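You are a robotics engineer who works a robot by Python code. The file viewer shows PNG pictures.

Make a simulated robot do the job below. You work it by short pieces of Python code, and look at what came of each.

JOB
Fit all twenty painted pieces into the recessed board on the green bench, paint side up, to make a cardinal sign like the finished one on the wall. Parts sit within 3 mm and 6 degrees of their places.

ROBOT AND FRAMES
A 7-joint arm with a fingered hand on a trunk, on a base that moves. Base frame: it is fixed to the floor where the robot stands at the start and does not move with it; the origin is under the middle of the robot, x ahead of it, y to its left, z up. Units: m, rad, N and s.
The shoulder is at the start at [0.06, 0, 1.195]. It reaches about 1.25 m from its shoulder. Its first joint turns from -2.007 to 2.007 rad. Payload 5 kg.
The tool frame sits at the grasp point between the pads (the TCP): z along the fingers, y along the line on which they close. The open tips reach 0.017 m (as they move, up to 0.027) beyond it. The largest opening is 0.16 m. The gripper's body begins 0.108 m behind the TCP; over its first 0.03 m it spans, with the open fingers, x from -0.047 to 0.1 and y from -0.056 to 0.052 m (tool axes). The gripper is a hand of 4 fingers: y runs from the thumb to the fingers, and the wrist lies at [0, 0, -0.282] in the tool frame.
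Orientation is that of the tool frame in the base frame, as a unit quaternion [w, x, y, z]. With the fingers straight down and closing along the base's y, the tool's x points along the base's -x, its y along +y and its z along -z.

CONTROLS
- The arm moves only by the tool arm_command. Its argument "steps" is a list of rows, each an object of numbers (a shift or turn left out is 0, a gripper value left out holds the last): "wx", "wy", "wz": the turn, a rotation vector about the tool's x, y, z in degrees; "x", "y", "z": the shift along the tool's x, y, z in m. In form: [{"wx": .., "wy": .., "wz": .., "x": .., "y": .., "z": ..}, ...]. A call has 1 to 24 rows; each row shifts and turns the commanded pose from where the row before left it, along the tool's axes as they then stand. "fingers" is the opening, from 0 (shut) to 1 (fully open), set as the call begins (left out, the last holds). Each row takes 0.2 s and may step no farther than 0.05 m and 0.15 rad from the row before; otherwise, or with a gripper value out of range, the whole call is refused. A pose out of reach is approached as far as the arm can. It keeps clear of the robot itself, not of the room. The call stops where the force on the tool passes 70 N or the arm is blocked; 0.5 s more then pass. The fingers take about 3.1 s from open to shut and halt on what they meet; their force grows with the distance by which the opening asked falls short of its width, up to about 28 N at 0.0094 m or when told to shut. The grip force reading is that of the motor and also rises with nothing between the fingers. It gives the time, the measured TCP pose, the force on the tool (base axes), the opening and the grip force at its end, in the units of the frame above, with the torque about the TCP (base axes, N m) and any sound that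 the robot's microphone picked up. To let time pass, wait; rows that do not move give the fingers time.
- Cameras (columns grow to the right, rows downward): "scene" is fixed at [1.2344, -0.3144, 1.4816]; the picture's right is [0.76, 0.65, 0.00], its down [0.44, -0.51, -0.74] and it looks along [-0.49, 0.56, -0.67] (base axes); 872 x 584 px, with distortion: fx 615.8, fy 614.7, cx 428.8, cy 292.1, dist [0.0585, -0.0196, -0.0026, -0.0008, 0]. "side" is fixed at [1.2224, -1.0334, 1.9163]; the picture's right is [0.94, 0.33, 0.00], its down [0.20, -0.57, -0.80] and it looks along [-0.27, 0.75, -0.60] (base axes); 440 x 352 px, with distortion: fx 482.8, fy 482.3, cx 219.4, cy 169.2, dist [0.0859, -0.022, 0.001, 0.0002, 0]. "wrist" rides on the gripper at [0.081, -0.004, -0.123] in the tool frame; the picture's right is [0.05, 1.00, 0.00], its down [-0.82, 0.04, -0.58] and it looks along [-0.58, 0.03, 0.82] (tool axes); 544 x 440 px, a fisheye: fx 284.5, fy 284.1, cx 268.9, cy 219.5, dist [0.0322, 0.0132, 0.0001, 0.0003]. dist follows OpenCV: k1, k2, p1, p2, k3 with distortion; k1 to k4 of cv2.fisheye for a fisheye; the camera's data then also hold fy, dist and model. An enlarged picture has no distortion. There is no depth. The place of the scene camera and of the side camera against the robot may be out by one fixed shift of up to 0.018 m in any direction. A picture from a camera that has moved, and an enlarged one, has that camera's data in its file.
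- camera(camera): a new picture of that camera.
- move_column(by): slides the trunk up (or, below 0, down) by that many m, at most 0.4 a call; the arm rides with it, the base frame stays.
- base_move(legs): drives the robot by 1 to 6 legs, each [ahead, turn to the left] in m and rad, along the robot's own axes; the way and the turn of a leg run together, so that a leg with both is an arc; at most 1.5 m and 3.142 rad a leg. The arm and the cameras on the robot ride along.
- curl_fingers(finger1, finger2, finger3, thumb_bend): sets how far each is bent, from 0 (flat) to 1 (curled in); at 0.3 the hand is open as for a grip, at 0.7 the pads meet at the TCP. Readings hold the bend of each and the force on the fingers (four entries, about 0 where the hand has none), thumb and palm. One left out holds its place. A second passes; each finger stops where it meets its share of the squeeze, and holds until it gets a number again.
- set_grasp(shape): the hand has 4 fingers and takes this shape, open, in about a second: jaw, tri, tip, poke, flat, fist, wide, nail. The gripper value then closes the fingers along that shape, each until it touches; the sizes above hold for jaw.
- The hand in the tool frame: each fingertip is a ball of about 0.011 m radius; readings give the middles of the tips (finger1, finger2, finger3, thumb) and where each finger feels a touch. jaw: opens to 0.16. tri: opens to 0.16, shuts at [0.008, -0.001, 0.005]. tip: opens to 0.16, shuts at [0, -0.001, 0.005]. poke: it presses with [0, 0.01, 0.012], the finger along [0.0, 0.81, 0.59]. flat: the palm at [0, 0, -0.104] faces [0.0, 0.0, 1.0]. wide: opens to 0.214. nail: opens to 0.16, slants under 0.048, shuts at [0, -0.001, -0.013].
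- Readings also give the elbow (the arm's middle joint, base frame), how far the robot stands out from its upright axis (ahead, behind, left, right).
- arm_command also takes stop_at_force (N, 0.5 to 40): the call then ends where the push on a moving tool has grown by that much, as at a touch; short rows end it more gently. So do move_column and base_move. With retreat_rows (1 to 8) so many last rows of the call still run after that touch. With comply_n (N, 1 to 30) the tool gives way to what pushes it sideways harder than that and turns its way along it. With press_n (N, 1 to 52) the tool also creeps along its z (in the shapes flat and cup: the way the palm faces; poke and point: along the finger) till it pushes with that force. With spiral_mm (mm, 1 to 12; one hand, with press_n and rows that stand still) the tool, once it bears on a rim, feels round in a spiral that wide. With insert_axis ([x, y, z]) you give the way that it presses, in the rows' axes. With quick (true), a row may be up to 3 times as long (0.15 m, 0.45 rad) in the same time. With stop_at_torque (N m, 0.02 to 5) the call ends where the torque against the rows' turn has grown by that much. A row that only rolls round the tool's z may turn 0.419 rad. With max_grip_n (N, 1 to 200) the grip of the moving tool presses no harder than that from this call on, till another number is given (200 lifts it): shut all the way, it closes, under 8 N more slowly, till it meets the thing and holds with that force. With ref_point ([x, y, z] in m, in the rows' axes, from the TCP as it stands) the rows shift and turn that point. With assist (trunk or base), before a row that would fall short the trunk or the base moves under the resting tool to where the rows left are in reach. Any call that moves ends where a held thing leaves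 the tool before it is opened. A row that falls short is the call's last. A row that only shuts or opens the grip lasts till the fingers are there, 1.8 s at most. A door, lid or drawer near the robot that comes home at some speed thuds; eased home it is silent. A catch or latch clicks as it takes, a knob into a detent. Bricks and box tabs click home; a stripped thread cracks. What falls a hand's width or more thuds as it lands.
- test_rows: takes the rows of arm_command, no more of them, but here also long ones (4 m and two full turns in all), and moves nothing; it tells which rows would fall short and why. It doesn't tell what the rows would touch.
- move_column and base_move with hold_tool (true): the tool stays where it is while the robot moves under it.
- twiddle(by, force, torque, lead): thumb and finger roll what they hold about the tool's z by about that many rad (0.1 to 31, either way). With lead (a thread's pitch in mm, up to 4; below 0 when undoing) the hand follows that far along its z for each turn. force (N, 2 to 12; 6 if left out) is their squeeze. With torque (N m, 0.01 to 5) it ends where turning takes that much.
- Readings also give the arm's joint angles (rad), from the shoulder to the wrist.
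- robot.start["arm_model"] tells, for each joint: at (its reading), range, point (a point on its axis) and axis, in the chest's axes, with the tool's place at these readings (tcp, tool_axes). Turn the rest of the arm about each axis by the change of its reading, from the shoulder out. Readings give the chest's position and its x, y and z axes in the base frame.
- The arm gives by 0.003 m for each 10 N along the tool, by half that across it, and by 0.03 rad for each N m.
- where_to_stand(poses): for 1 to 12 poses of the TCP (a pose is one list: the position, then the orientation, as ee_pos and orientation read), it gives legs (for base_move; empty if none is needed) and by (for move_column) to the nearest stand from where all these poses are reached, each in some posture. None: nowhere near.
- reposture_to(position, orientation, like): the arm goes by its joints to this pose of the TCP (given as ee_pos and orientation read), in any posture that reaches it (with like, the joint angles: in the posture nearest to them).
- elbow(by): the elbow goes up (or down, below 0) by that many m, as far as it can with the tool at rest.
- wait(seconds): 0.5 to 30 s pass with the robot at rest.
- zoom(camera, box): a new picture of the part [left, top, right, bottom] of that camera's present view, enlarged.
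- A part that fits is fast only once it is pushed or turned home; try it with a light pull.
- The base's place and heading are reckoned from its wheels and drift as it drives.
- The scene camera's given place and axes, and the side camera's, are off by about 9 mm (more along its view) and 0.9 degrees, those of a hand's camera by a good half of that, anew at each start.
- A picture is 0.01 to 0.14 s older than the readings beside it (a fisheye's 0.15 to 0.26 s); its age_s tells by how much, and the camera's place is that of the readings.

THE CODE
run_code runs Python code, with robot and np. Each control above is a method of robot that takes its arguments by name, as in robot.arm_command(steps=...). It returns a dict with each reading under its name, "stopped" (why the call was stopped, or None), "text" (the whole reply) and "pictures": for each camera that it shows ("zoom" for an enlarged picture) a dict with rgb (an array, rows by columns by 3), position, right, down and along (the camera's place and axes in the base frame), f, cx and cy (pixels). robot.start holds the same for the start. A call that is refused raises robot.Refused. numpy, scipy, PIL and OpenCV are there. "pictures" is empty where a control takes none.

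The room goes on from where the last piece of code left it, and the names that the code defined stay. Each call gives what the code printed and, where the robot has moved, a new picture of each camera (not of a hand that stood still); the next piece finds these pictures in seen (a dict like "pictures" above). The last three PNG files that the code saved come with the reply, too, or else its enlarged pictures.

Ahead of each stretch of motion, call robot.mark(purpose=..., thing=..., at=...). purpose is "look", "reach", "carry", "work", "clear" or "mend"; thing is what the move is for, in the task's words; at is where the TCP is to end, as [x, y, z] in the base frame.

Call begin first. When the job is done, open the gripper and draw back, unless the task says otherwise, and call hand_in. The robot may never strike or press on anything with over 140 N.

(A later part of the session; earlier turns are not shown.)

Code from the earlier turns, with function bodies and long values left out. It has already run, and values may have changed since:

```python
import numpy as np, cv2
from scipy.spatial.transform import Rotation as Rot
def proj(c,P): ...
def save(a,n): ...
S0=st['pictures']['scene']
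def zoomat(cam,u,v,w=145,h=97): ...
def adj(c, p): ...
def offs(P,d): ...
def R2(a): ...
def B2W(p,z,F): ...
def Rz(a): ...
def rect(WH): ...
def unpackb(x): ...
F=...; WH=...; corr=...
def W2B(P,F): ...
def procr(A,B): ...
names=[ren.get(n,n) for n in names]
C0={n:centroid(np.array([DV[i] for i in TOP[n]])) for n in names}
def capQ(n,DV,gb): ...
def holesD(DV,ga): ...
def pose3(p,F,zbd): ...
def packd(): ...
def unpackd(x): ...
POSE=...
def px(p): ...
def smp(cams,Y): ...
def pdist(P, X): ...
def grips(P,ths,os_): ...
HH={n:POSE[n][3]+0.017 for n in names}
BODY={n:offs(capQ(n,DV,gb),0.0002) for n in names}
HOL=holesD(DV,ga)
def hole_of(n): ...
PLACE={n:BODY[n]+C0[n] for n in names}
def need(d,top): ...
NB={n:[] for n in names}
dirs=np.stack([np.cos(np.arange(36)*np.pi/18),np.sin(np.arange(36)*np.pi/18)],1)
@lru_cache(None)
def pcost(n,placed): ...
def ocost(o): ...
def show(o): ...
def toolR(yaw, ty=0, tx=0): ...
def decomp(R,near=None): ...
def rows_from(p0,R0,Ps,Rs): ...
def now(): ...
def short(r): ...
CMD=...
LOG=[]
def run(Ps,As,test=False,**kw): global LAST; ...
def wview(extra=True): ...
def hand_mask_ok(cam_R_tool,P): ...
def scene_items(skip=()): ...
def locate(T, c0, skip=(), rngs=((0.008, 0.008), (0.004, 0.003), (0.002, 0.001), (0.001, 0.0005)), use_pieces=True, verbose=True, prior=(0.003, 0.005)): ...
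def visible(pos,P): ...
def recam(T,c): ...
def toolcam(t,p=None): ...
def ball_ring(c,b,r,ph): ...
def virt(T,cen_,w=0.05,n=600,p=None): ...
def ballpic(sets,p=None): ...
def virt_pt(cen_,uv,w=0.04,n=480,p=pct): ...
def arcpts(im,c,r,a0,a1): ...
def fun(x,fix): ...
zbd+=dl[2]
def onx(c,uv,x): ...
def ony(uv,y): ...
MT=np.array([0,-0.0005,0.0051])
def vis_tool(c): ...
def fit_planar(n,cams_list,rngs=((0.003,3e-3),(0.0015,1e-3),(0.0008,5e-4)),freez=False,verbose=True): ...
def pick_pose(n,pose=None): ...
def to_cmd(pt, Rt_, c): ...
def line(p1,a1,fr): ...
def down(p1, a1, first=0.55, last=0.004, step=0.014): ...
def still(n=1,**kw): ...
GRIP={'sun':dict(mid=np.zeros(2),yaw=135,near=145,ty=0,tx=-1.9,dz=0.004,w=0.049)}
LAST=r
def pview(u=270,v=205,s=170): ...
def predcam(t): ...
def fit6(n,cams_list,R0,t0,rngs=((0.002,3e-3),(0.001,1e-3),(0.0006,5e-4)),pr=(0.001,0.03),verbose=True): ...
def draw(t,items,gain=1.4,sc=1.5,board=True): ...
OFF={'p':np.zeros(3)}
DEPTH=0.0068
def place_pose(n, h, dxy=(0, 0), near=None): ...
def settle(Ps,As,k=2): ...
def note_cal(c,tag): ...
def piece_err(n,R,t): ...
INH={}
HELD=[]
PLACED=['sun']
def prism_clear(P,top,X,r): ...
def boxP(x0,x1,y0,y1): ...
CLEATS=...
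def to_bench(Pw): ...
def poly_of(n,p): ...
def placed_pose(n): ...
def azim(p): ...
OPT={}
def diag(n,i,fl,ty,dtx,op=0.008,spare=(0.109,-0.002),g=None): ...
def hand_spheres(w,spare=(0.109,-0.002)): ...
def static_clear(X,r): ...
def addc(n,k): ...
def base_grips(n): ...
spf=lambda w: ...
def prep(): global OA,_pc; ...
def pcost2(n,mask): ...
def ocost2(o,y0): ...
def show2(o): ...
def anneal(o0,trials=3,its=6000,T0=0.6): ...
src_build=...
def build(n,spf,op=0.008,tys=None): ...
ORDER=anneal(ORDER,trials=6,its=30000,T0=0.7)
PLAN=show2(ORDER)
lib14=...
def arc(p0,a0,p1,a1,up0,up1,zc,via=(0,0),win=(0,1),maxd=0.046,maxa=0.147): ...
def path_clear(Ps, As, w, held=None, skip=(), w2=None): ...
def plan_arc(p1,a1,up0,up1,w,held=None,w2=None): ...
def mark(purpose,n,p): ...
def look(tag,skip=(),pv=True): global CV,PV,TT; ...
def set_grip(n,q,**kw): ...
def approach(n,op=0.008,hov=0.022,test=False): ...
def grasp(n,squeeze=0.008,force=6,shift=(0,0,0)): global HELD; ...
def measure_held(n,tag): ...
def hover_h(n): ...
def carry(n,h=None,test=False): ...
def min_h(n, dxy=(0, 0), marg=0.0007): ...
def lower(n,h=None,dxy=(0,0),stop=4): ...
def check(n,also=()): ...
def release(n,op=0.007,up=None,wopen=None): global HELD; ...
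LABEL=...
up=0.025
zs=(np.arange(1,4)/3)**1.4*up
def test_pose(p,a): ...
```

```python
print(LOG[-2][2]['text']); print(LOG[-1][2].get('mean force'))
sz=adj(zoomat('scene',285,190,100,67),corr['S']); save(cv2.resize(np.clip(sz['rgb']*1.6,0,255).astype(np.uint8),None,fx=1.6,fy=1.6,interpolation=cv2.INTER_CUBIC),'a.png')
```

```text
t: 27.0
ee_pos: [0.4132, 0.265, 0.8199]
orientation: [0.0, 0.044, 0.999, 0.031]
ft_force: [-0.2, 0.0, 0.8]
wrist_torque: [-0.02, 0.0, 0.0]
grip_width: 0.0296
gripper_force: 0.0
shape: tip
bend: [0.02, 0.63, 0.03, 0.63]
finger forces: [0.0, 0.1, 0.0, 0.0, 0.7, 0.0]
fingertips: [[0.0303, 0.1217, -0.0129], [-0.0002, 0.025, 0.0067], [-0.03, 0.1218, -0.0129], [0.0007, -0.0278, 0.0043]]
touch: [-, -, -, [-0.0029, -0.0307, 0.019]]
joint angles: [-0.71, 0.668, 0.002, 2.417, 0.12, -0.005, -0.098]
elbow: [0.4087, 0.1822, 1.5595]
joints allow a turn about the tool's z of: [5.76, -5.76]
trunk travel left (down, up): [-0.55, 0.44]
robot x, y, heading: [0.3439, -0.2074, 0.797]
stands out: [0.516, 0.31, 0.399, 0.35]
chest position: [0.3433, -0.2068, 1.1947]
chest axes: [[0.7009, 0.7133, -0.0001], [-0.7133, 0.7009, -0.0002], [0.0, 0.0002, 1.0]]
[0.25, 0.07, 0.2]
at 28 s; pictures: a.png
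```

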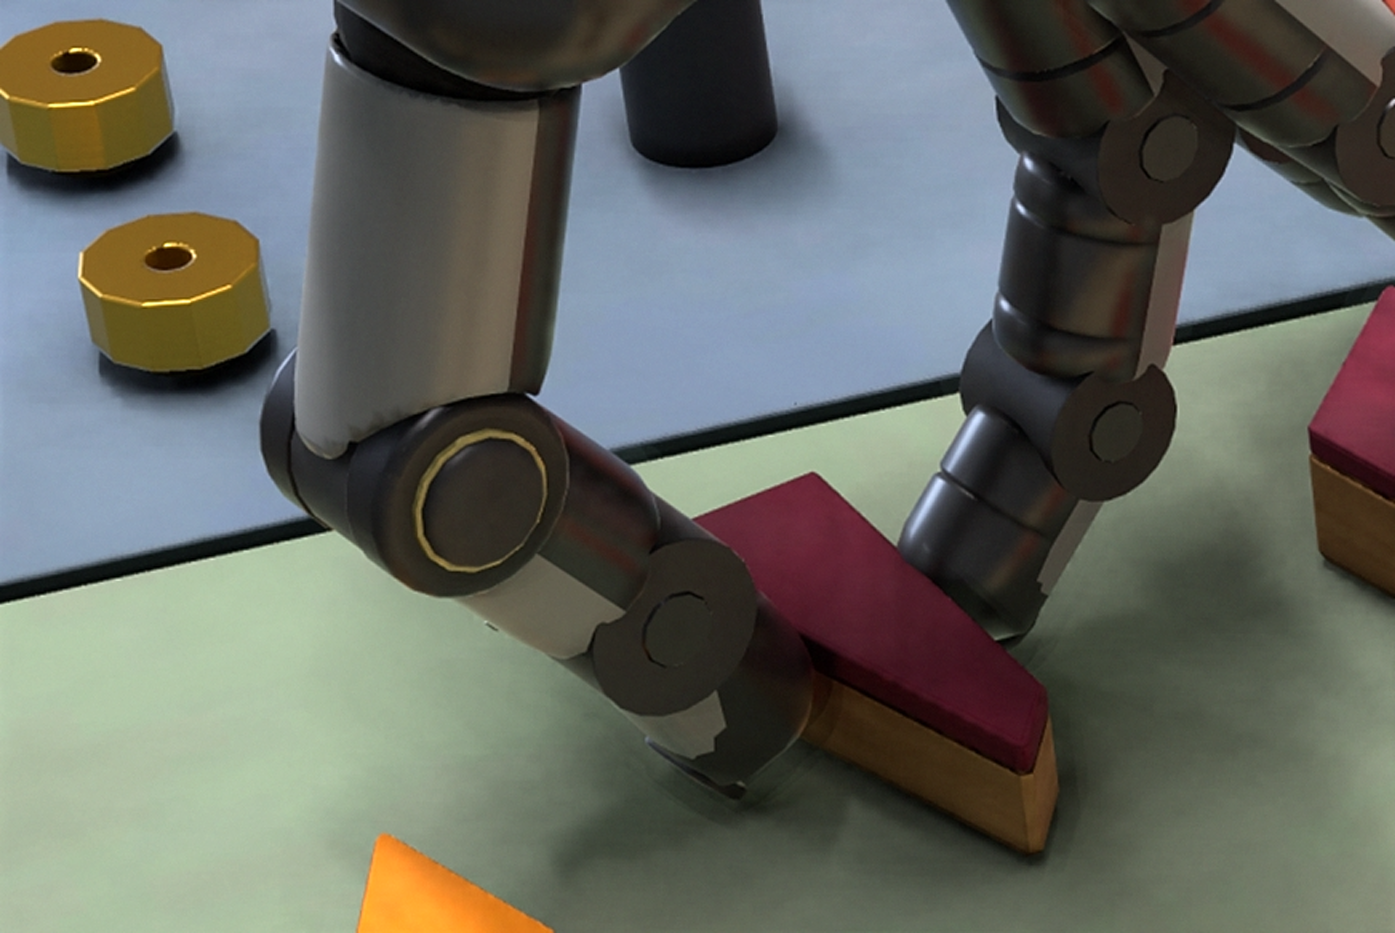

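```python
lib15=r'''
def hand_spheres(w,spare=(0.110,-0.003)):
    S=[]
    def chain(pts,x=0):
        for j,((y0,z0,r0),(y1,z1,r1)) in enumerate(zip(pts[:-1],pts[1:])):
            for t in np.linspace(0,1,4)[(1 if j else 0):]: S.append((x,y0+t*(y1-y0),z0+t*(z1-z0),r0+t*(r1-r0)))
    def nail(tip,hub,sg,along,back):
        d=np.array(tip[:2])-hub[:2]; d/=np.linalg.norm(d); b=np.array([d[1],-d[0]])*sg; p=np.array(tip[:2])+along*d+back*b
        for x in (-0.003,0.003): S.append((x,p[0],p[1],0.0015))
    k=0.066-w
    th=[(-(w/2+0.013),0.0039,0.0125),(-0.052+0.38*k,-0.021+0.03*k,0.0135),(-0.066+0.27*k,-0.059+0.08*k,0.016),(-0.042,-0.105,0.016)]
    fi=[(w/2+0.0105,0.0063,0.011),(0.057-0.42*k,-0.018+0.05*k,0.012),(0.064-0.27*k,-0.054+0.1*k,0.014),(0.04,-0.1,0.014)]
    chain(th); nail(th[0],th[1],-1,0.0112,0.0082); chain(fi); nail(fi[0],fi[1],1,0.0097,0.0072)
    for x in (-0.03,0.03): chain([(spare[0],spare[1],0.0115),(spare[0]-0.008,spare[1]-0.027,0.013),(0.082,-0.062,0.014),(0.04,-0.1,0.014)],x)
    for z in (-0.125,-0.15):
        for x,y in [(-0.03,0.032),(0.03,0.032),(0,0.032),(-0.032,0),(0.032,0),(-0.03,-0.02),(0.03,-0.02),(-0.018,-0.038),(0.018,-0.038)]: S.append((x,y,z,0.02))
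        for y in (-0.012,0.012): S.append((-0.055,y,z-0.008,0.012))
    S+=[(0.088,-0.004,-0.135,0.02),(0.06,0,-0.14,0.015),(0,0,-0.19,0.04),(0,0,-0.23,0.045),(0,0,-0.282,0.068)]
    return np.array(S)
'''
open('lib.py','a').write(lib15); exec(lib15); print(hand_spheres(0.0296)[[0,10,12,22]].round(4))
OFF['p']=np.array([-0.0013,-0.0006,-0.001])
carry('tailP',test=True); carry('tailP'); min_h('tailP')
```

```text
[[ 0.     -0.0278  0.0039  0.0125]
 [-0.003  -0.0308  0.0174  0.0015]
 [ 0.      0.0253  0.0063  0.011 ]
 [-0.003   0.0254  0.0184  0.0015]]
path rows 9 clear low 27.8 wall 197.2 ((0, 0), 0)
9 every row is in reach
fingertips at the last pose, as now bent (base frame): [[0.507, 0.271, 0.854], [0.559, 0.191, 0.839], [0.565, 0.286, 0.854], [0.569, 0.151, 0.839]]
path rows 9 clear low 27.8 wall 197.2 ((0, 0), 0)
t 30.6 stop None ee [0.5632, 0.1739, 0.8449] F [0.4, -0.4, -0.7] w 0.0197 gf 5.9 ff [0.0, 5.0, 0.1, 0.0, 5.0, 0.0] tips [0.0001, 0.0198, 0.006] [-0.0001, -0.022, 0.0039] q [-0.185, 0.593, 0.08, 2.522, 0.012, -0.009, -0.791] trunk [-0.55, 0.44]
  err mm [-1.   1.3  0.9] deg [-0.1  -0.02  0.16]
locate [-1.5  2.1  0.4 -2.4 -2.5  0. ] {'back': (22, 0.28), 'beak': (17, 0.12), 'wingP2': (15, 3.25), 'board': (226, 0.18)}
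tailP over vis-cmd [-2.51  1.22 -0.48] [0.01 0.11 0.17]
tailP fit6 mm [ 0.02  0.29 -0.09] deg [ 0.12 -0.15 -0.15] edges [[25, 70, 10, 53]] res 0.23
tailP off mm top [-1.94  1.44] bottom [-1.85  1.47] over floor 13.24 tilt/yaw [ 0.1  -0.28 -0.15]
lift needed {'board': 4.9}
at 31 s; pictures: scene, wrist, side, a.png
```

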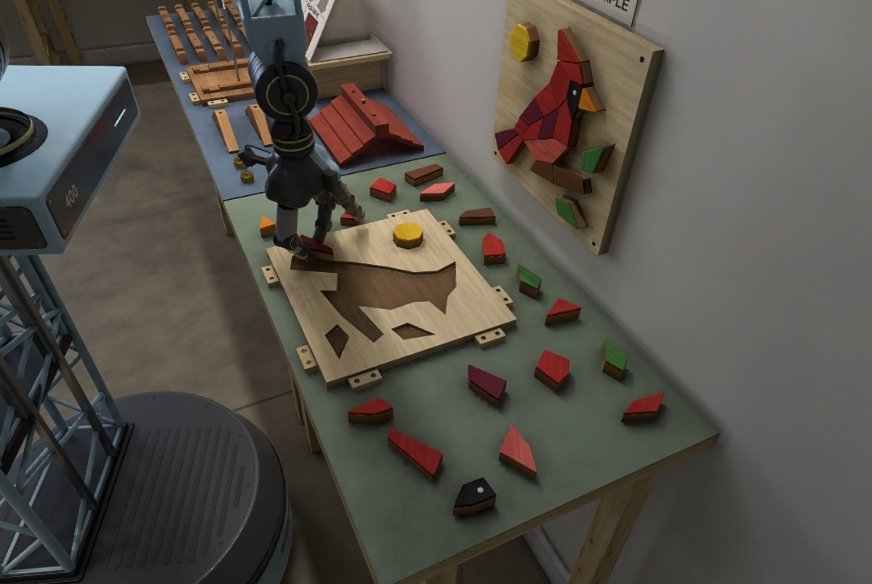

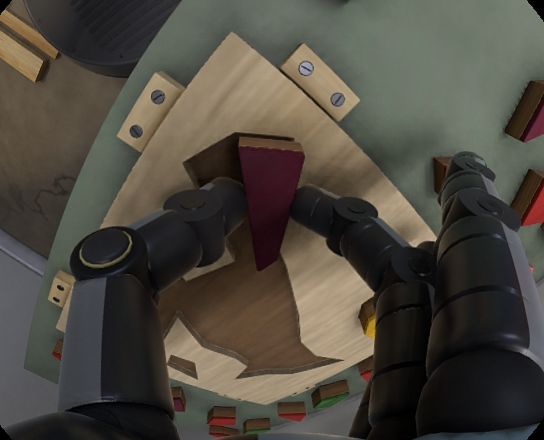

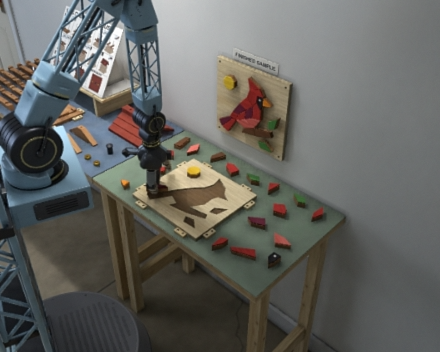

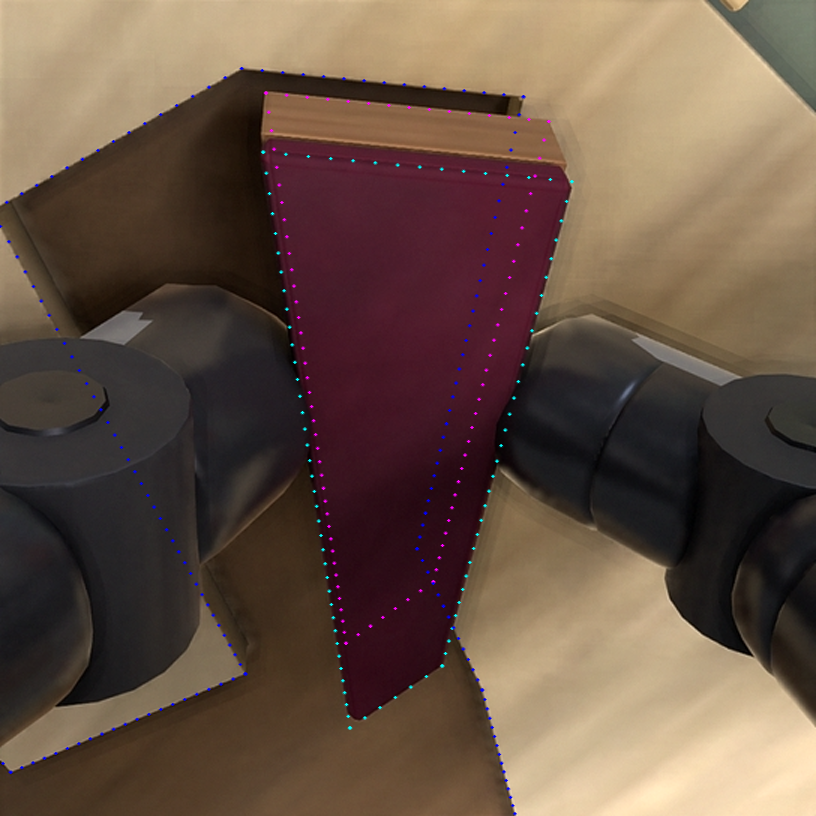

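```python
r=lower('tailP',h=0.009)
```

```text
lift needed {'board': 4.9}
step mm [ 1.19 -2.11 -4.24] deg [ 0.13 -0.28 -0.09]
t 31.6 stop None ee [0.563, 0.171, 0.8395] F [0.5, -0.8, -0.4] w 0.0197 gf 5.7 ff [0.1, 4.9, 0.0, 0.0, 5.0, 0.0] tips [0.0001, 0.0198, 0.006] [-0.0001, -0.022, 0.0039] q [-0.161, 0.607, 0.093, 2.525, 0.003, -0.028, -0.796] trunk [-0.55, 0.44]
  err mm [-2.4  0.5 -0.3] deg [-0.24  0.08 -0.11]
mean F [0.53, 0.73, 0.11]
locate [-1.  -0.2 -0.7  4.3 -2.7 -2. ] {'back': (17, 0.2), 'beak': (19, 0.13), 'wingP2': (26, 3.47), 'board': (207, 0.18)}
tailP down vis-cmd [-3.13  1.35 -0.83] [-0.1   0.21 -0.2 ]
tailP fit6 mm [-0.02 -0.01  0.05] deg [-0.1   0.   -0.01] edges [[25, 70, 10, 51]] res 0.24
tailP off mm top [-0.65 -0.15] bottom [-0.68 -0.06] over floor 8.71 tilt/yaw [ 0.26  0.11 -0.12]
at 32 s; pictures: scene, wrist, side, a.png
```

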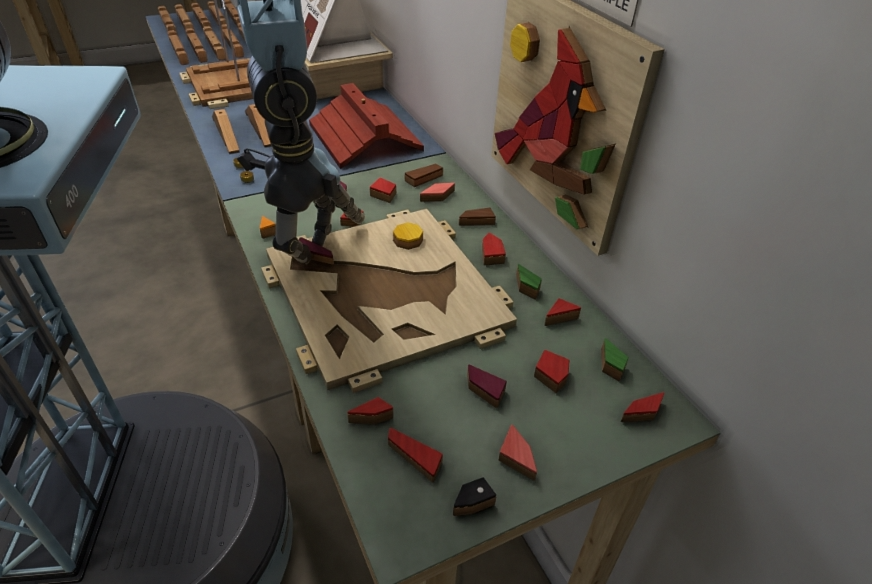

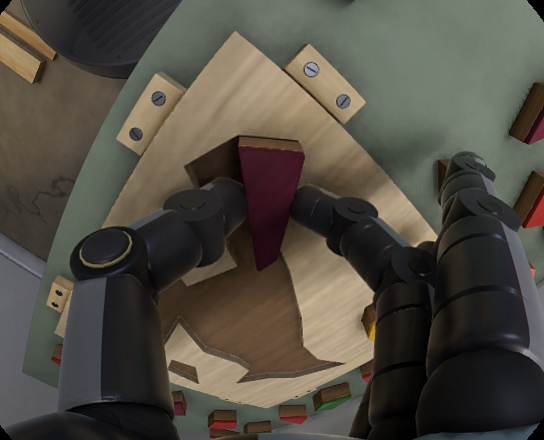

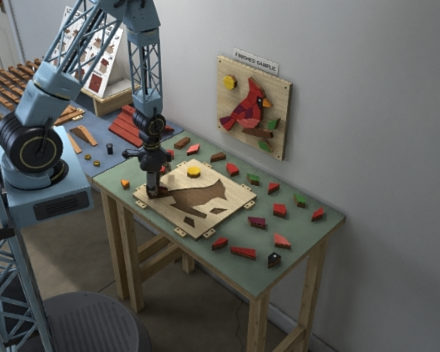

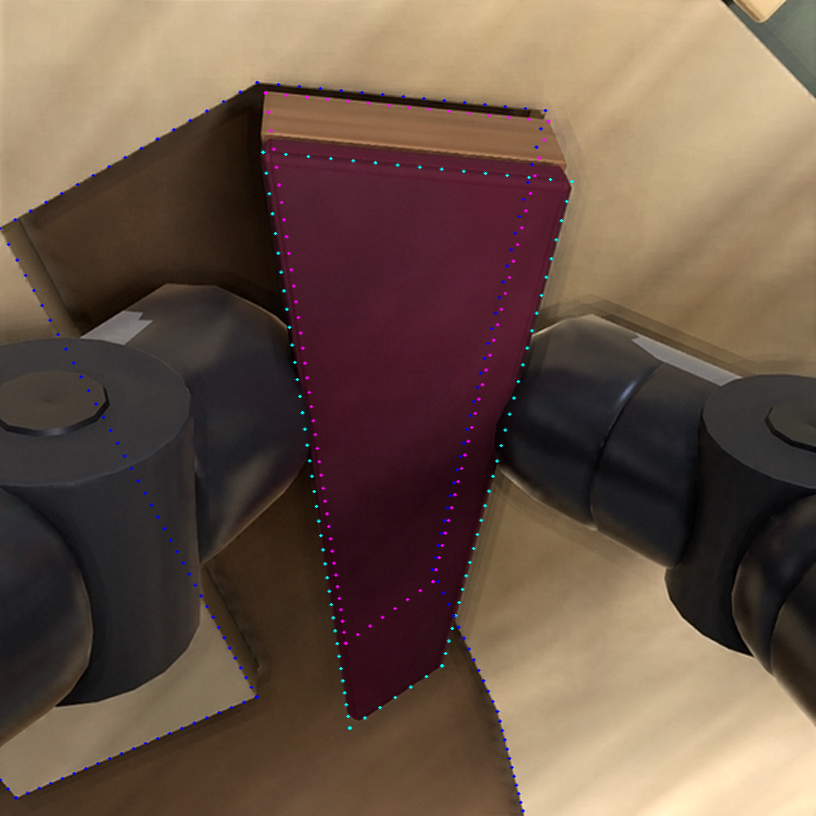

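```python
r=lower('tailP',h=0.0042)
```

```text
lift needed {'board': 4.9}
step mm [ 0.65 -0.12 -4.5 ] deg [ 0.12 -0.08  0.27]
t 32.7 stop None ee [0.5637, 0.1703, 0.8363] F [1.1, 0.6, -0.7] w 0.02 gf 5.9 ff [0.1, 5.2, 0.1, 0.0, 5.0, 0.0] tips [0.0001, 0.0198, 0.006] [-0.0001, -0.022, 0.0039] q [-0.166, 0.618, 0.087, 2.52, 0.0, -0.026, -0.799] trunk [-0.55, 0.44]
  err mm [-2.3 -0.   1. ] deg [-0.12 -0.12  0.04]
mean F [0.22, 0.08, -0.1]
locate [ 0.6 -1.6  0.1  2.8 -0.9  0.9] {'back': (9, 0.37), 'beak': (18, 0.11), 'wingP2': (20, 3.24), 'board': (201, 0.17)}
tailP down vis-cmd [-2.49  0.15 -0.6 ] [ 0.06  0.09 -0.14]
tailP fit6 mm [ 0.04  0.02 -0.06] deg [ 0.05  0.07 -0.02] edges [[25, 70, 10, 53]] res 0.23
tailP off mm top [ 1.1 -0.8] bottom [ 1.06 -0.84] over floor 4.37 tilt/yaw [-0.1   0.14  0.15]
at 33 s; pictures: scene, wrist, side, a.png
```

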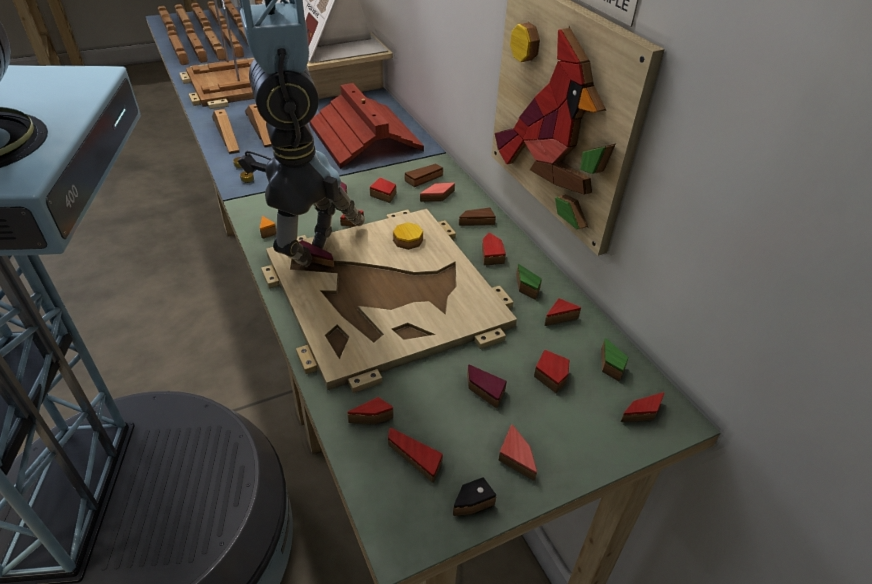

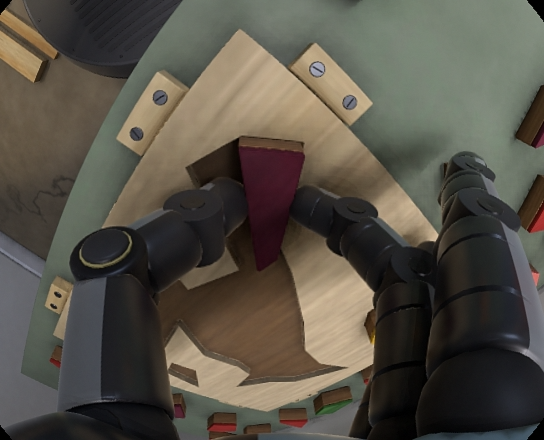

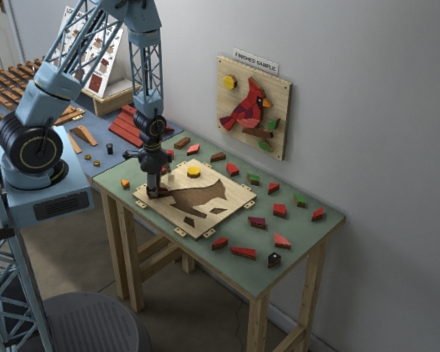

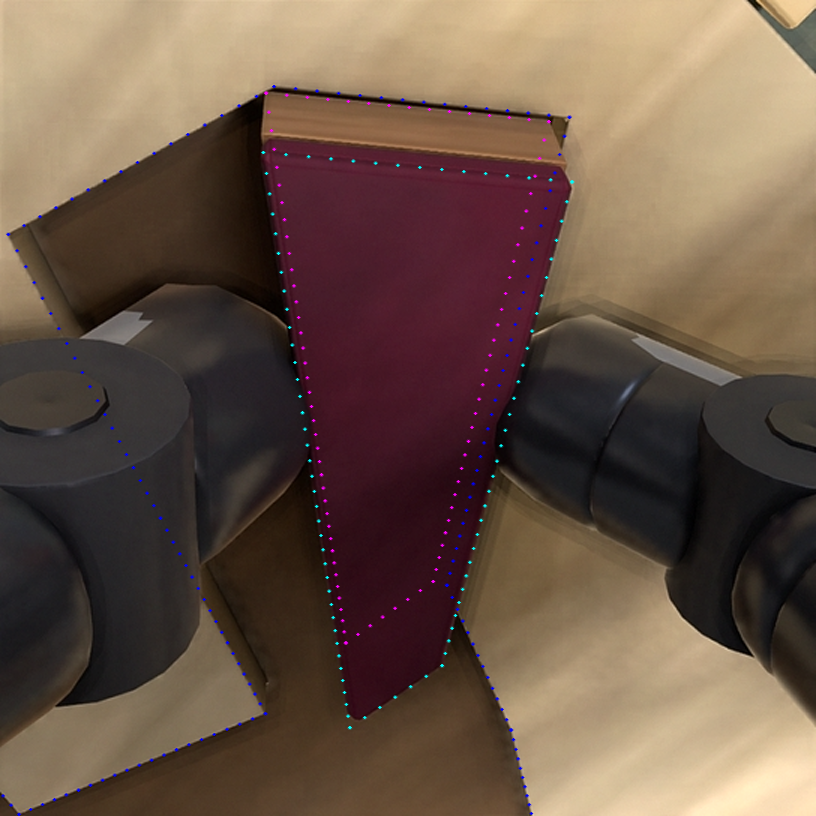

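```python
lib16=r'''
def bias(n):
    # unit-ish shift that brings the piece up to the walls and placed neighbours
    rows=[(v,l) for w,v,l in NB[n] if w=='wall' or w in PLACED]
    if not rows: return np.zeros(2)
    N=np.array([v for v,l in rows]); W=np.sqrt(np.array([l for v,l in rows])/0.02)
    b=np.linalg.solve((N*W[:,None]**2).T@N+0.15*np.eye(2),(N*W[:,None]**2).sum(0)); return b/max(1,np.linalg.norm(b)/1.3)
def gaps(n,R=None,t=None):
    # least gap (mm) from the piece's foot to the wall and to each placed neighbour
    if R is None: pv,Rv=vis_tool(CV); R=Rv@INH[n][0]; t=pv+Rv@INH[n][1]
    B=offs(BODY[n],-0.0008); L=np.linspace(0,1,8)[:-1,None,None]; B=(B+L*(np.roll(B,-1,0)-B)).reshape(-1,2)
    X=W2B(np.c_[B,np.full(len(B),-HH[n]+0.0016)]@R.T+t,F); out={'wall':(-pdist(hole_of(n),X)[0]).min()-0.0008}
    for m in PLACED:
        if m!=n:
            d=pdist(poly_of(m,POSE[m]),X)[0].min()-0.0008
            if d<0.004: out[m]=d
    print('gaps',{k:round(float(v)*1000,2) for k,v in out.items()}); return out
def nudge(n,dxy,dz=0.0,stop=3):
    pv,Rv=vis_tool(CV); b=pv+Rv@INH[n][1]-(Rv@INH[n][0])[:,2]*HH[n]; d=C0[n]+dxy-W2B(b,F)
    p1=CMD['p']+np.r_[R2(F[2])@d,dz]; print('nudge mm',(d*1000).round(2))
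    r=run(*settle(*line(p1,CMD['a'],[0.5,1])),stop_at_force=stop); print('mean F',r.get('mean force')); measure_held(n,'home'); gaps(n); return r
'''
open('lib.py','a').write(lib16); exec(lib16)
print(bias('tailP')); gaps('tailP')
r=nudge('tailP',0.0003*bias('tailP'))
```

```text
[-1.26477755  0.30056237]
gaps {'wall': 0.8}
nudge mm [-1.44  0.93]
t 33.6 stop None ee [0.5647, 0.1716, 0.8345] F [1.3, 0.0, 1.1] w 0.0198 gf 6.0 ff [0.1, 5.1, 0.0, 0.0, 5.5, 0.0] tips [0.0001, 0.0198, 0.006] [-0.0001, -0.022, 0.0039] q [-0.169, 0.621, 0.086, 2.517, 0.002, -0.026, -0.796] trunk [-0.55, 0.44]
  err mm [-0.4 -0.2 -0.8] deg [-0.12 -0.12  0.04]
mean F [1.77, -0.1, 0.95]
locate [ 0.2 -0.4 -0.8  5.5 -0.3  0.7] {'back': (8, 1.53), 'beak': (16, 0.52), 'wingP2': (22, 1.07), 'board': (199, 0.25)}
tailP home vis-cmd [-2.25  0.46 -1.21] [ 0.04  0.1  -0.3 ]
tailP fit6 mm [ 0.31 -0.16  0.07] deg [0.1  0.52 0.15] edges [[25, 69, 10, 53]] res 0.24
tailP off mm top [0.1  0.49] bottom [-0.15  0.46] over floor 3.83 tilt/yaw [-0.1   0.75  0.29]
gaps {'wall': -0.05}
at 34 s; pictures: scene, wrist, side, a.png
```

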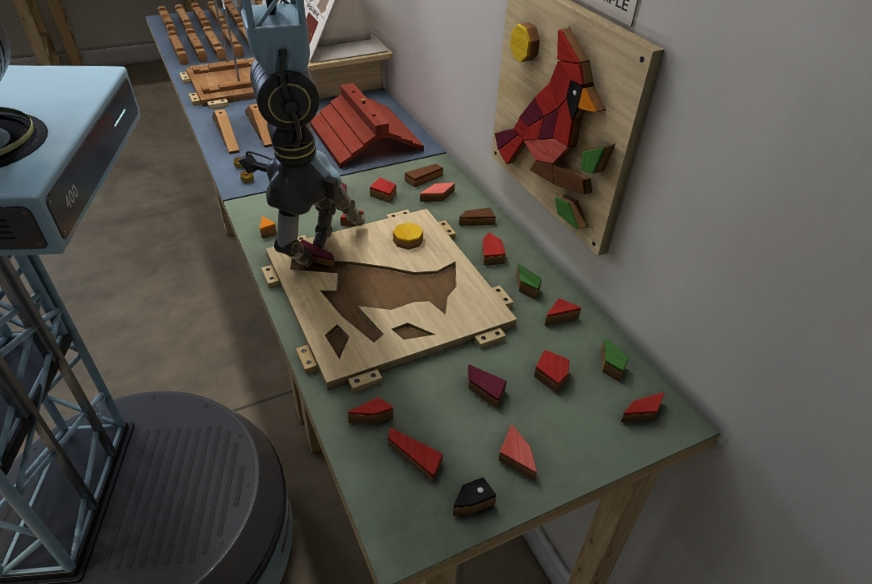

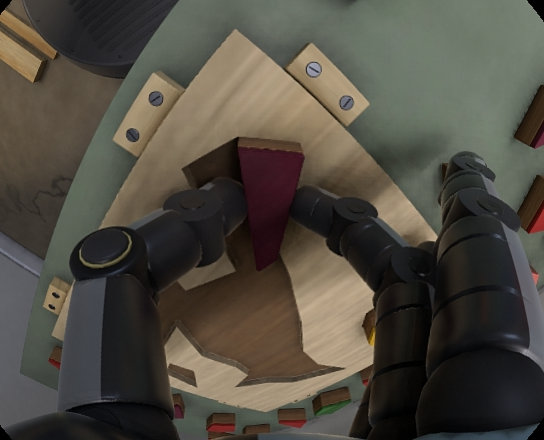

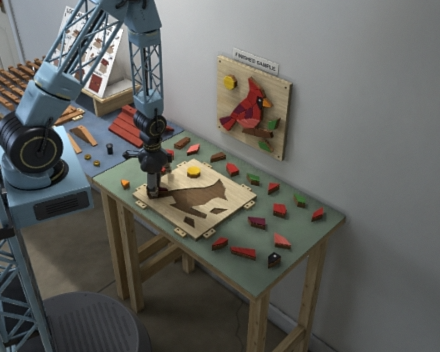

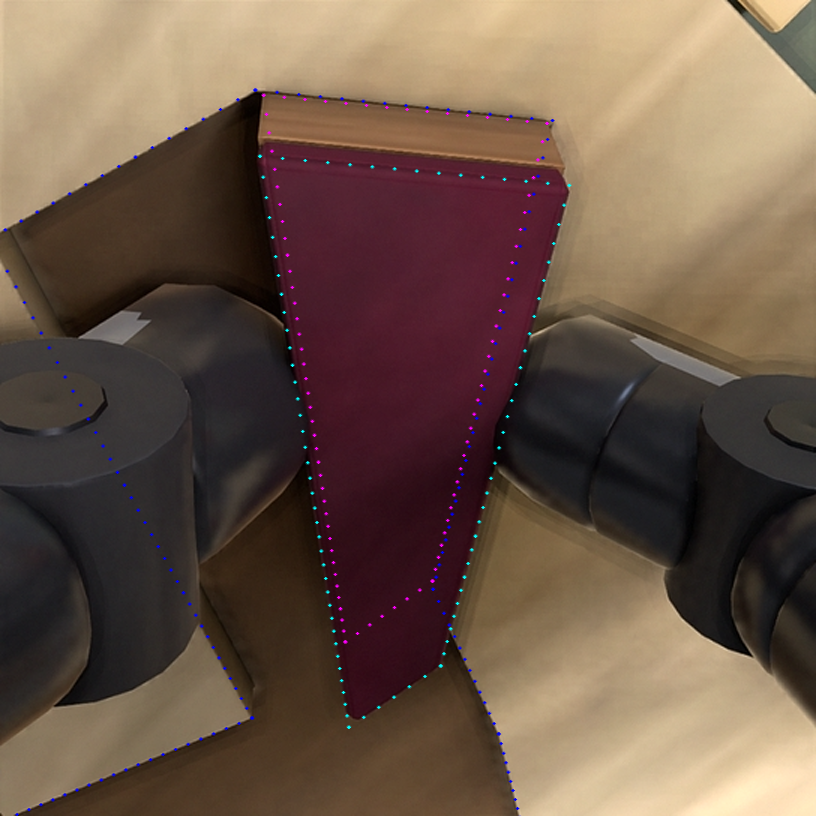

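```python
print(LAST.get('touch'))
release('tailP')
```

```text
[None, [0.0015, 0.0105, 0.006], None, [0.001, -0.0115, 0.0046]]
t 36.0 stop None ee [0.5653, 0.171, 0.8641] F [0.3, -1.4, 0.2] w 0.0292 gf 0.0 ff [0.0, 0.0, 0.1, 0.0, 0.0, 0.0] tips [0.0, 0.0246, 0.0061] [-0.0005, -0.0271, 0.0031] q [-0.155, 0.543, 0.098, 2.527, -0.002, 0.042, -0.792] trunk [-0.55, 0.44]
  err mm [ 0.2 -0.8  1.3] deg [-0.12 -0.12  0.04]
locate [ 1.1 -0.9  0.5  2.5 -2.2  0.5] {'rump': (33, 0.25), 'wingP2': (25, 2.81), 'back': (17, 0.26), 'beak': (21, 0.11), 'board': (254, 0.15)}
tailP up vis-cmd [-0.94 -0.06 -0.48] [ 0.04  0.16 -0.11]
tailP fit6 mm [ 0.34  0.66 -0.69] deg [-0.09 -0.86  0.06] edges [[25, 72, 10, 59]] res 0.15
tailP off mm top [0.05 0.74] bottom [0.32 0.83] over floor -0.69 tilt/yaw [ 0.27 -0.82  0.06]
tailP moved mm [-0.13  0.54 -0.01] deg 0.13 edges [[17, 48, 7, 40]] res 0.3
at 36 s; pictures: scene, wrist, side, a.png
```

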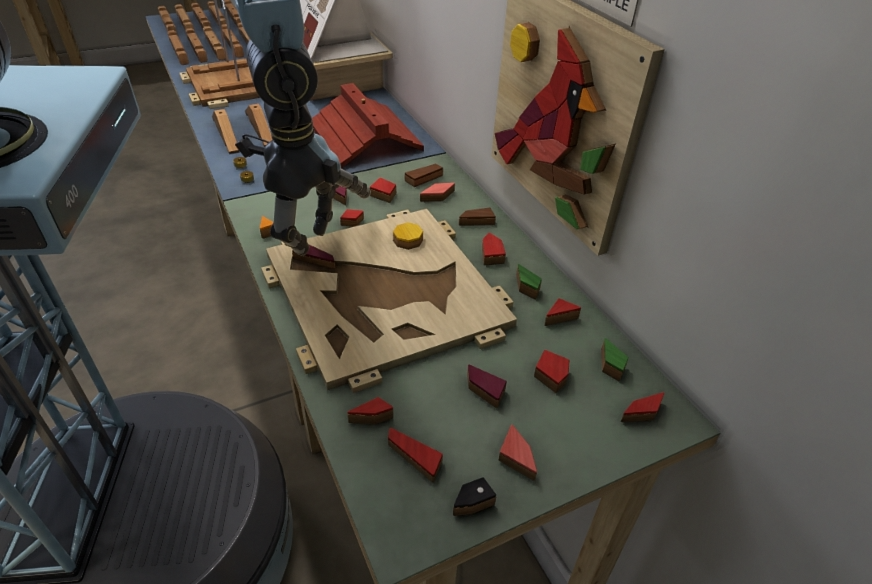

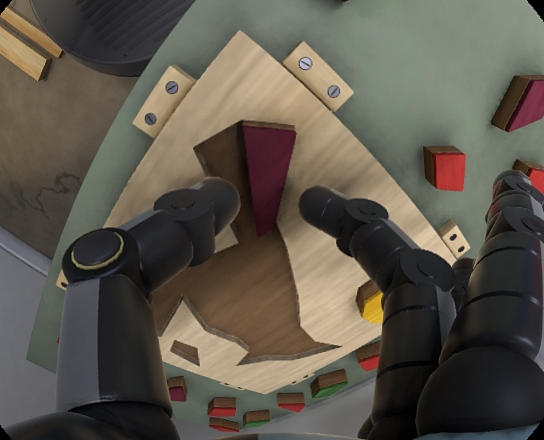

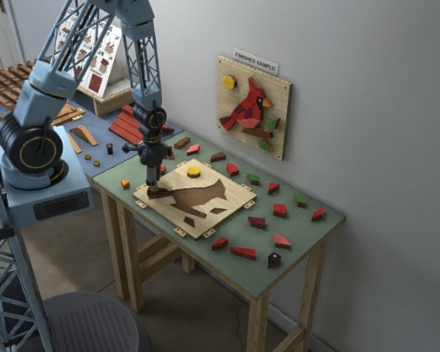

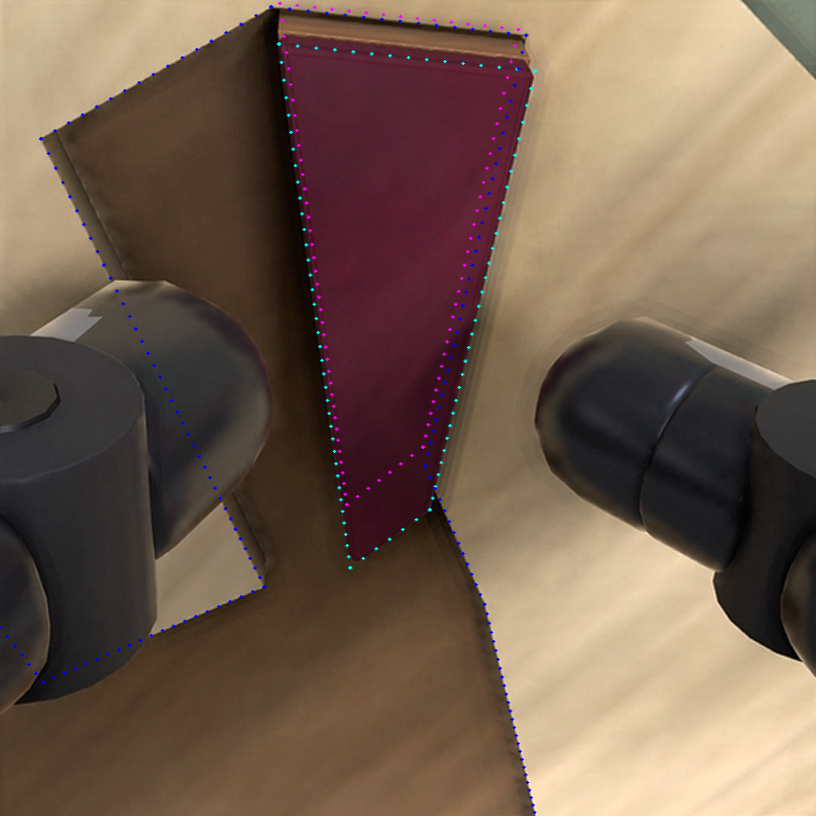

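```python
def sview(n,p=None):
    p=POSE[n] if p is None else p; uv=proj(adj(S0,corr['S']),B2W(p[:2],zbd+p[3],F)); return adj(zoomat('scene',*uv),corr['S'])
for n in ('wingP2','neck','back','rump','beak'):
    p=fit_planar(n,[[sview(n)],recam(TT,CV)] if n!='neck' else [[sview(n)]],freez=(n=='wingP2'))
    if n in('wingP2','neck'): POSE[n]=p
print(POSE['wingP2'],HH['wingP2'])
rest=[n for n in names if n not in PLACED]
src_build=src_build.replace("dz=0.002+","dz=0.0016+").replace("c.min()<0.001 or","c.min()<0.0 or").replace("0.5*np.exp(-(c.min()-0.001)/0.001)","0.5*np.exp(-(c.min()-0.0)/0.001)")
exec(src_build)
spf=lambda w:(0.112,-0.0045)
for n in rest: OPT[n]=build(n,spf)
print({n:len(OPT[n]) for n in rest})
def pcost2(n,mask):
    key=(n,mask)
    if key in _pc: return _pc[key]
    A=OA[n]; pl=np.array([(mask>>j)&1 for j in range(20)],bool)
    cl=np.where(pl,A['cq'],A['cp']).min(1); d=np.maximum(np.where(pl,A['lq'],A['lp']).max(1),A['l0'])
    Ns=[v for w,v,l in NB[n] if w!='wall' and pl[names.index(w)]]; free=np.mean((dirs@np.array(Ns).T).max(1)<0.35) if Ns else 1.0
    anch=any(w=='wall' or pl[names.index(w)] for w,v,l in NB[n])
    c=A['c']+np.where(d>0.0053,0.6+(0.5+3*free)*np.clip((d-0.005)/0.008,0,2)+3*(d>0.0185),d*50)+np.minimum(1.0*np.exp(-(cl-0.001)/0.001),5)+(0 if anch else 0.3)
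    i=int(np.argmin(c)); _pc[key]=(c[i],i,d[i],free,cl[i]); return _pc[key]
prep(); ORDER=anneal([n for n in ORDER if n not in PLACED],trials=6,its=25000,T0=0.7); PLAN=show2(ORDER)
```

```text
wingP2 moved mm [ 0.26 -1.76  0.3 ] deg -0.45 edges [[0, 0, 15, 23], [11, 13, 25, 24]] res 0.24
neck moved mm [0.   0.19 0.  ] deg 0.1 edges [[23, 12, 15, 21, 21]] res 0.07
back moved mm [ 0.12 -0.04  0.  ] deg -0.08 edges [[20, 24, 23, 28], [0, 6, 23, 4]] res 0.08
rump moved mm [ 0.05  0.06 -0.  ] deg 0.16 edges [[18, 15, 16, 16], [18, 15, 16, 16]] res 0.12
beak moved mm [ 0.03 -0.    0.  ] deg 0.1 edges [[18, 23, 12], [20, 14, 9]] res 0.05
[-0.29205725  0.02347705 -1.13165179  0.00572591] 0.022422490313730704
{'branchR': 55, 'belly2': 124, 'branchL': 18, 'breast': 9, 'leafD': 18, 'crest': 29, 'leafU': 28, 'wingR': 106, 'neck': 108, 'wingP1': 78, 'belly1': 90, 'mask': 60, 'tailR': 78, 'head': 66, 'back': 93, 'wingP2': 52, 'rump': 46, 'beak': 6}
[19.02, 19.21, 19.23, 19.26, 19.36, 19.61]
branchL  c 0.77 drop  1.7 free 1.00 fa  7 w 25 com 2.9 m 19.9 pick  -16 place  -74 ty -35 tx -2.8 clear pcs 5.6 stat 2.2 wall 21
back     c 0.41 drop  0.0 free 1.00 fa  5 w 43 com 0.1 m 13.9 pick   42 place  236 ty -8 tx -2.1 clear pcs 7.4 stat 3.7 wall 46
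leafU    c 0.67 drop  0.0 free 1.00 fa 12 w 31 com 2.1 m  5.5 pick  223 place  114 ty 12 tx -2.5 clear pcs 4.7 stat 8.3 wall 15
breast   c 0.83 drop  0.0 free 1.00 fa  2 w 65 com 0.2 m  0.0 pick  161 place   94 ty 12 tx -1.6 clear pcs 20.9 stat 6.5 wall 12
belly2   c 0.91 drop  2.2 free 0.61 fa 12 w 36 com 3.2 m  7.9 pick  154 place  240 ty 20 tx -2.3 clear pcs 11.4 stat 2.8 wall 11
beak     c 1.02 drop  0.0 free 1.00 fa 24 w 19 com 0.3 m 11.5 pick  273 place   82 ty 0 tx -3.3 clear pcs 79.3 stat 7.6 wall 310
belly1   c 0.38 drop  1.4 free 0.22 fa 14 w 33 com 0.5 m  9.2 pick  -73 place  -48 ty 0 tx -2.4 clear pcs 11.4 stat 4.3 wall 152
branchR  c 0.49 drop  2.0 free 0.61 fa  5 w 26 com 0.3 m 32.8 pick    9 place  -76 ty -12 tx -2.8 clear pcs 97.1 stat 3.1 wall 20
wingP1   c 0.19 drop  2.0 free 0.61 fa  6 w 29 com 0.2 m 20.4 pick  -62 place  -42 ty 0 tx -2.6 clear pcs 14.4 stat 4.9 wall 134
wingP2   c 1.77 drop 16.2 free 0.06 fa  8 w 33 com 0.8 m  6.9 pick   59 place  124 ty 0 tx -2.5 clear pcs 54.6 stat 5.9 wall 113
wingR    c 1.83 drop 16.3 free 0.06 fa  8 w 23 com 0.7 m 10.0 pick  167 place  124 ty 0 tx -3.0 clear pcs 33.3 stat 4.4 wall 12
leafD    c 1.17 drop  0.0 free 1.00 fa 13 w 34 com 3.9 m  4.6 pick  232 place   40 ty 16 tx -2.4 clear pcs 19.6 stat 1.4 wall 13
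crest    c 0.85 drop  0.0 free 1.00 fa 20 w 23 com 0.3 m 11.5 pick   12 place   84 ty -25 tx -2.9 clear pcs 27.7 stat 7.9 wall 19
head     c 1.02 drop  0.0 free 0.61 fa 20 w 26 com 3.7 m  3.6 pick  133 place   50 ty 0 tx -2.8 clear pcs 9.2 stat 7.8 wall 251
neck     c 0.30 drop  0.8 free 0.08 fa  8 w 42 com 0.6 m  8.4 pick   44 place  -12 ty 8 tx -2.1 clear pcs 112.6 stat 6.5 wall 38
mask     c 1.41 drop 17.6 free 0.00 fa  0 w 27 com 1.0 m  9.5 pick   -3 place   -4 ty 0 tx -2.7 clear pcs 18.3 stat 6.5 wall 200
tailR    c 1.36 drop  2.0 free 0.61 fa 21 w 73 com 4.1 m  4.6 pick   41 place  246 ty 0 tx -1.4 clear pcs 117.8 stat 2.8 wall 238
rump     c 2.39 drop 16.3 free 0.11 fa  5 w 30 com 2.9 m  6.3 pick  221 place  -24 ty 0 tx -2.6 clear pcs 44.6 stat 2.2 wall 166
at 36 s; pictures: 274_zoom.png, 275_zoom.png, 276_zoom.png
```

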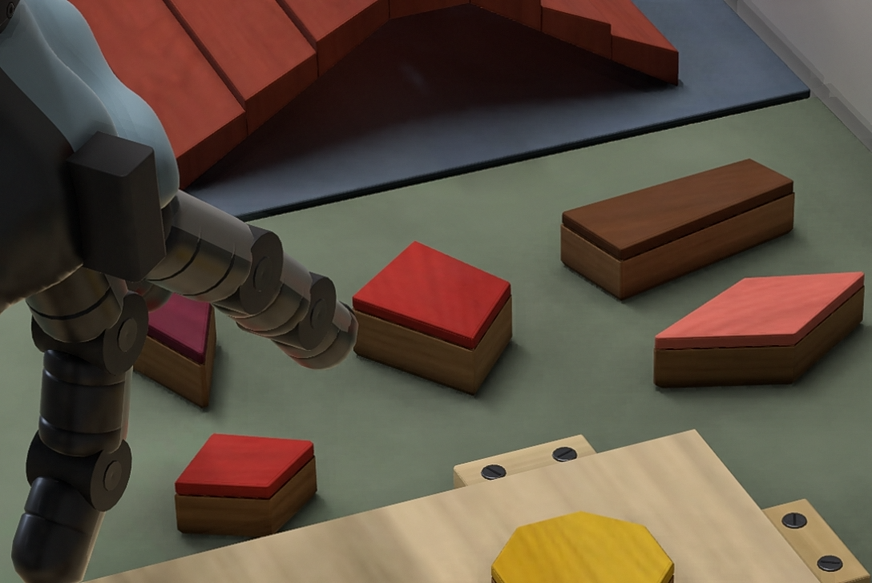

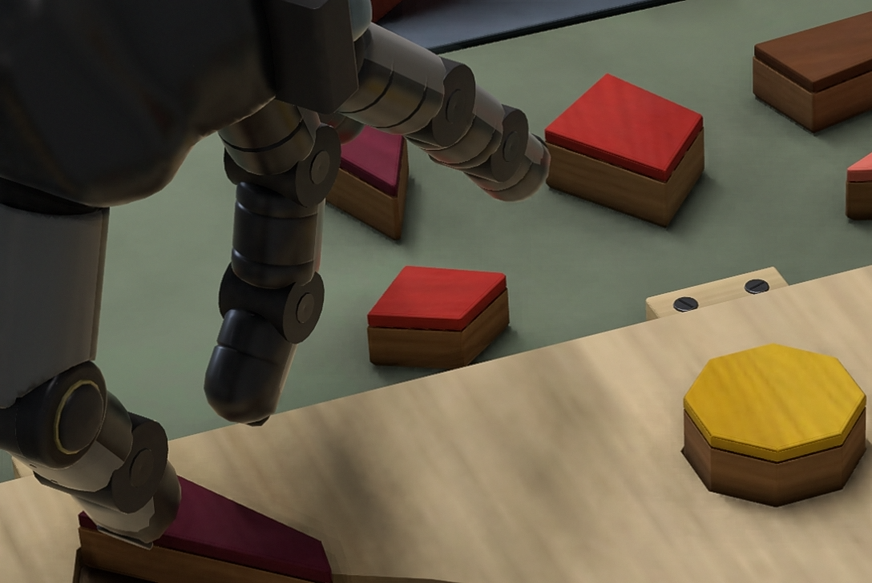

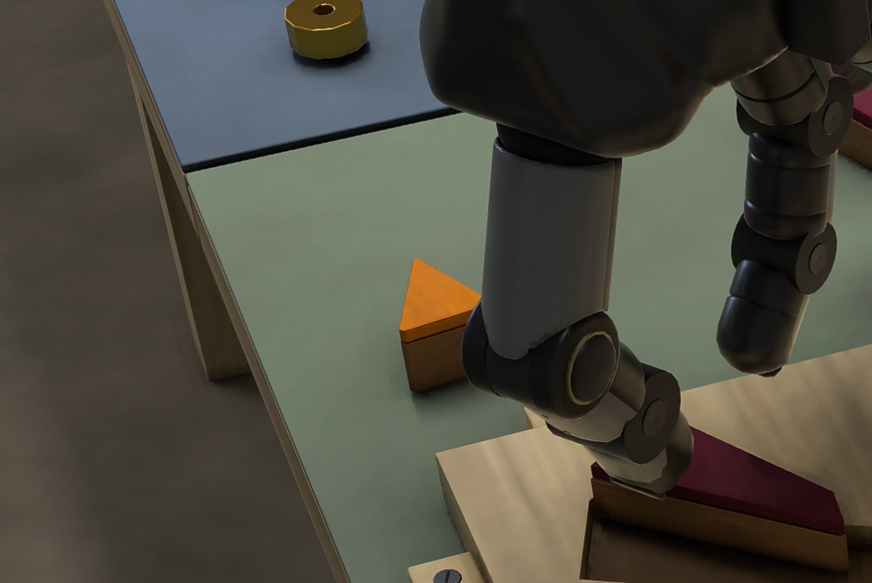

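```python
OPT['tailR']=[o for o in OPT['tailR'] if o['w']<0.04]
def pcost2(n,mask):
    key=(n,mask)
    if key in _pc: return _pc[key]
    A=OA[n]; pl=np.array([(mask>>j)&1 for j in range(20)],bool)
    cl=np.where(pl,A['cq'],A['cp']).min(1); d=np.maximum(np.where(pl,A['lq'],A['lp']).max(1),A['l0'])
    Ns=[v for w,v,l in NB[n] if w!='wall' and pl[names.index(w)]]; free=np.mean((dirs@np.array(Ns).T).max(1)<0.35) if Ns else 1.0
    anch=any(w=='wall' or pl[names.index(w)] for w,v,l in NB[n])
    c=A['c']+np.where(d>0.0053,0.6+(0.5+3*free)*np.clip((d-0.005)/0.008,0,2)+3*(d>0.0185),d*50)+np.minimum(1.0*np.exp(-(cl-0.003)/0.002),5)+(0 if anch else 0.3)
    i=int(np.argmin(c)); _pc[key]=(c[i],i,d[i],free,cl[i]); return _pc[key]
prep(); ORDER=anneal(ORDER,trials=8,its=25000,T0=0.7); PLAN=show2(ORDER)
```

```text
[19.81, 19.81, 19.81, 19.81, 19.81, 19.82, 19.82, 19.82]
rump     c 0.71 drop  2.1 free 0.61 fa 11 w 30 com 0.1 m 11.1 pick  225 place  -20 ty 0 tx -2.6 clear pcs 33.4 stat 1.9 wall 167
branchL  c 1.03 drop  1.7 free 1.00 fa  7 w 25 com 2.9 m 19.9 pick  -16 place  -74 ty -35 tx -2.8 clear pcs 5.6 stat 2.2 wall 21
tailR    c 3.82 drop 16.4 free 0.47 fa  8 w 24 com 0.2 m 28.8 pick  -63 place  142 ty 0 tx -2.9 clear pcs 46.0 stat 1.7 wall 265
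belly2   c 0.92 drop  2.2 free 0.61 fa 12 w 36 com 3.2 m  7.9 pick  154 place  240 ty 20 tx -2.3 clear pcs 11.4 stat 2.8 wall 11
beak     c 1.02 drop  0.0 free 1.00 fa 24 w 19 com 0.3 m 11.5 pick  273 place   82 ty 0 tx -3.3 clear pcs 79.3 stat 7.6 wall 310
back     c 0.33 drop  0.0 free 1.00 fa  5 w 43 com 0.1 m 13.9 pick   42 place  236 ty 0 tx -2.1 clear pcs 26.2 stat 6.1 wall 45
leafU    c 0.92 drop  0.0 free 1.00 fa 12 w 31 com 2.1 m  5.5 pick  223 place  114 ty 8 tx -2.5 clear pcs 5.9 stat 8.3 wall 12
breast   c 0.83 drop  0.0 free 1.00 fa  2 w 65 com 0.2 m  0.0 pick  161 place   94 ty 12 tx -1.6 clear pcs 20.9 stat 6.5 wall 12
belly1   c 0.39 drop  1.4 free 0.22 fa 14 w 33 com 0.5 m  9.2 pick  -73 place  -48 ty 0 tx -2.4 clear pcs 11.6 stat 4.3 wall 152
branchR  c 0.49 drop  2.0 free 0.61 fa  5 w 26 com 0.3 m 32.8 pick    9 place  -76 ty -12 tx -2.8 clear pcs 97.1 stat 3.1 wall 20
wingP1   c 0.19 drop  2.0 free 0.22 fa  6 w 29 com 0.2 m 20.4 pick  -62 place  -42 ty 0 tx -2.6 clear pcs 29.6 stat 4.9 wall 134
wingP2   c 1.77 drop 16.2 free 0.06 fa  8 w 33 com 0.8 m  6.9 pick   59 place  124 ty 0 tx -2.5 clear pcs 89.2 stat 5.9 wall 113
leafD    c 1.17 drop  0.0 free 1.00 fa 13 w 34 com 3.9 m  4.6 pick  232 place   40 ty 16 tx -2.4 clear pcs 19.6 stat 1.4 wall 13
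crest    c 0.85 drop  0.0 free 1.00 fa 20 w 23 com 0.3 m 11.5 pick   12 place   84 ty -25 tx -2.9 clear pcs 27.7 stat 7.9 wall 19
wingR    c 1.59 drop 16.3 free 0.00 fa  8 w 23 com 0.7 m 10.0 pick  167 place  124 ty 0 tx -3.0 clear pcs 33.3 stat 4.4 wall 12
head     c 1.07 drop  0.0 free 0.61 fa 20 w 26 com 3.7 m  3.6 pick  133 place   50 ty 0 tx -2.8 clear pcs 9.2 stat 7.8 wall 251
neck     c 0.30 drop  0.8 free 0.08 fa  8 w 42 com 0.6 m  8.4 pick   44 place  -12 ty 8 tx -2.1 clear pcs 112.6 stat 6.5 wall 38
mask     c 1.41 drop 17.6 free 0.00 fa  0 w 27 com 1.0 m  9.5 pick   -3 place   -4 ty 0 tx -2.7 clear pcs 201.6 stat 6.5 wall 200
at 36 s; pictures: none, as the robot has not moved
```

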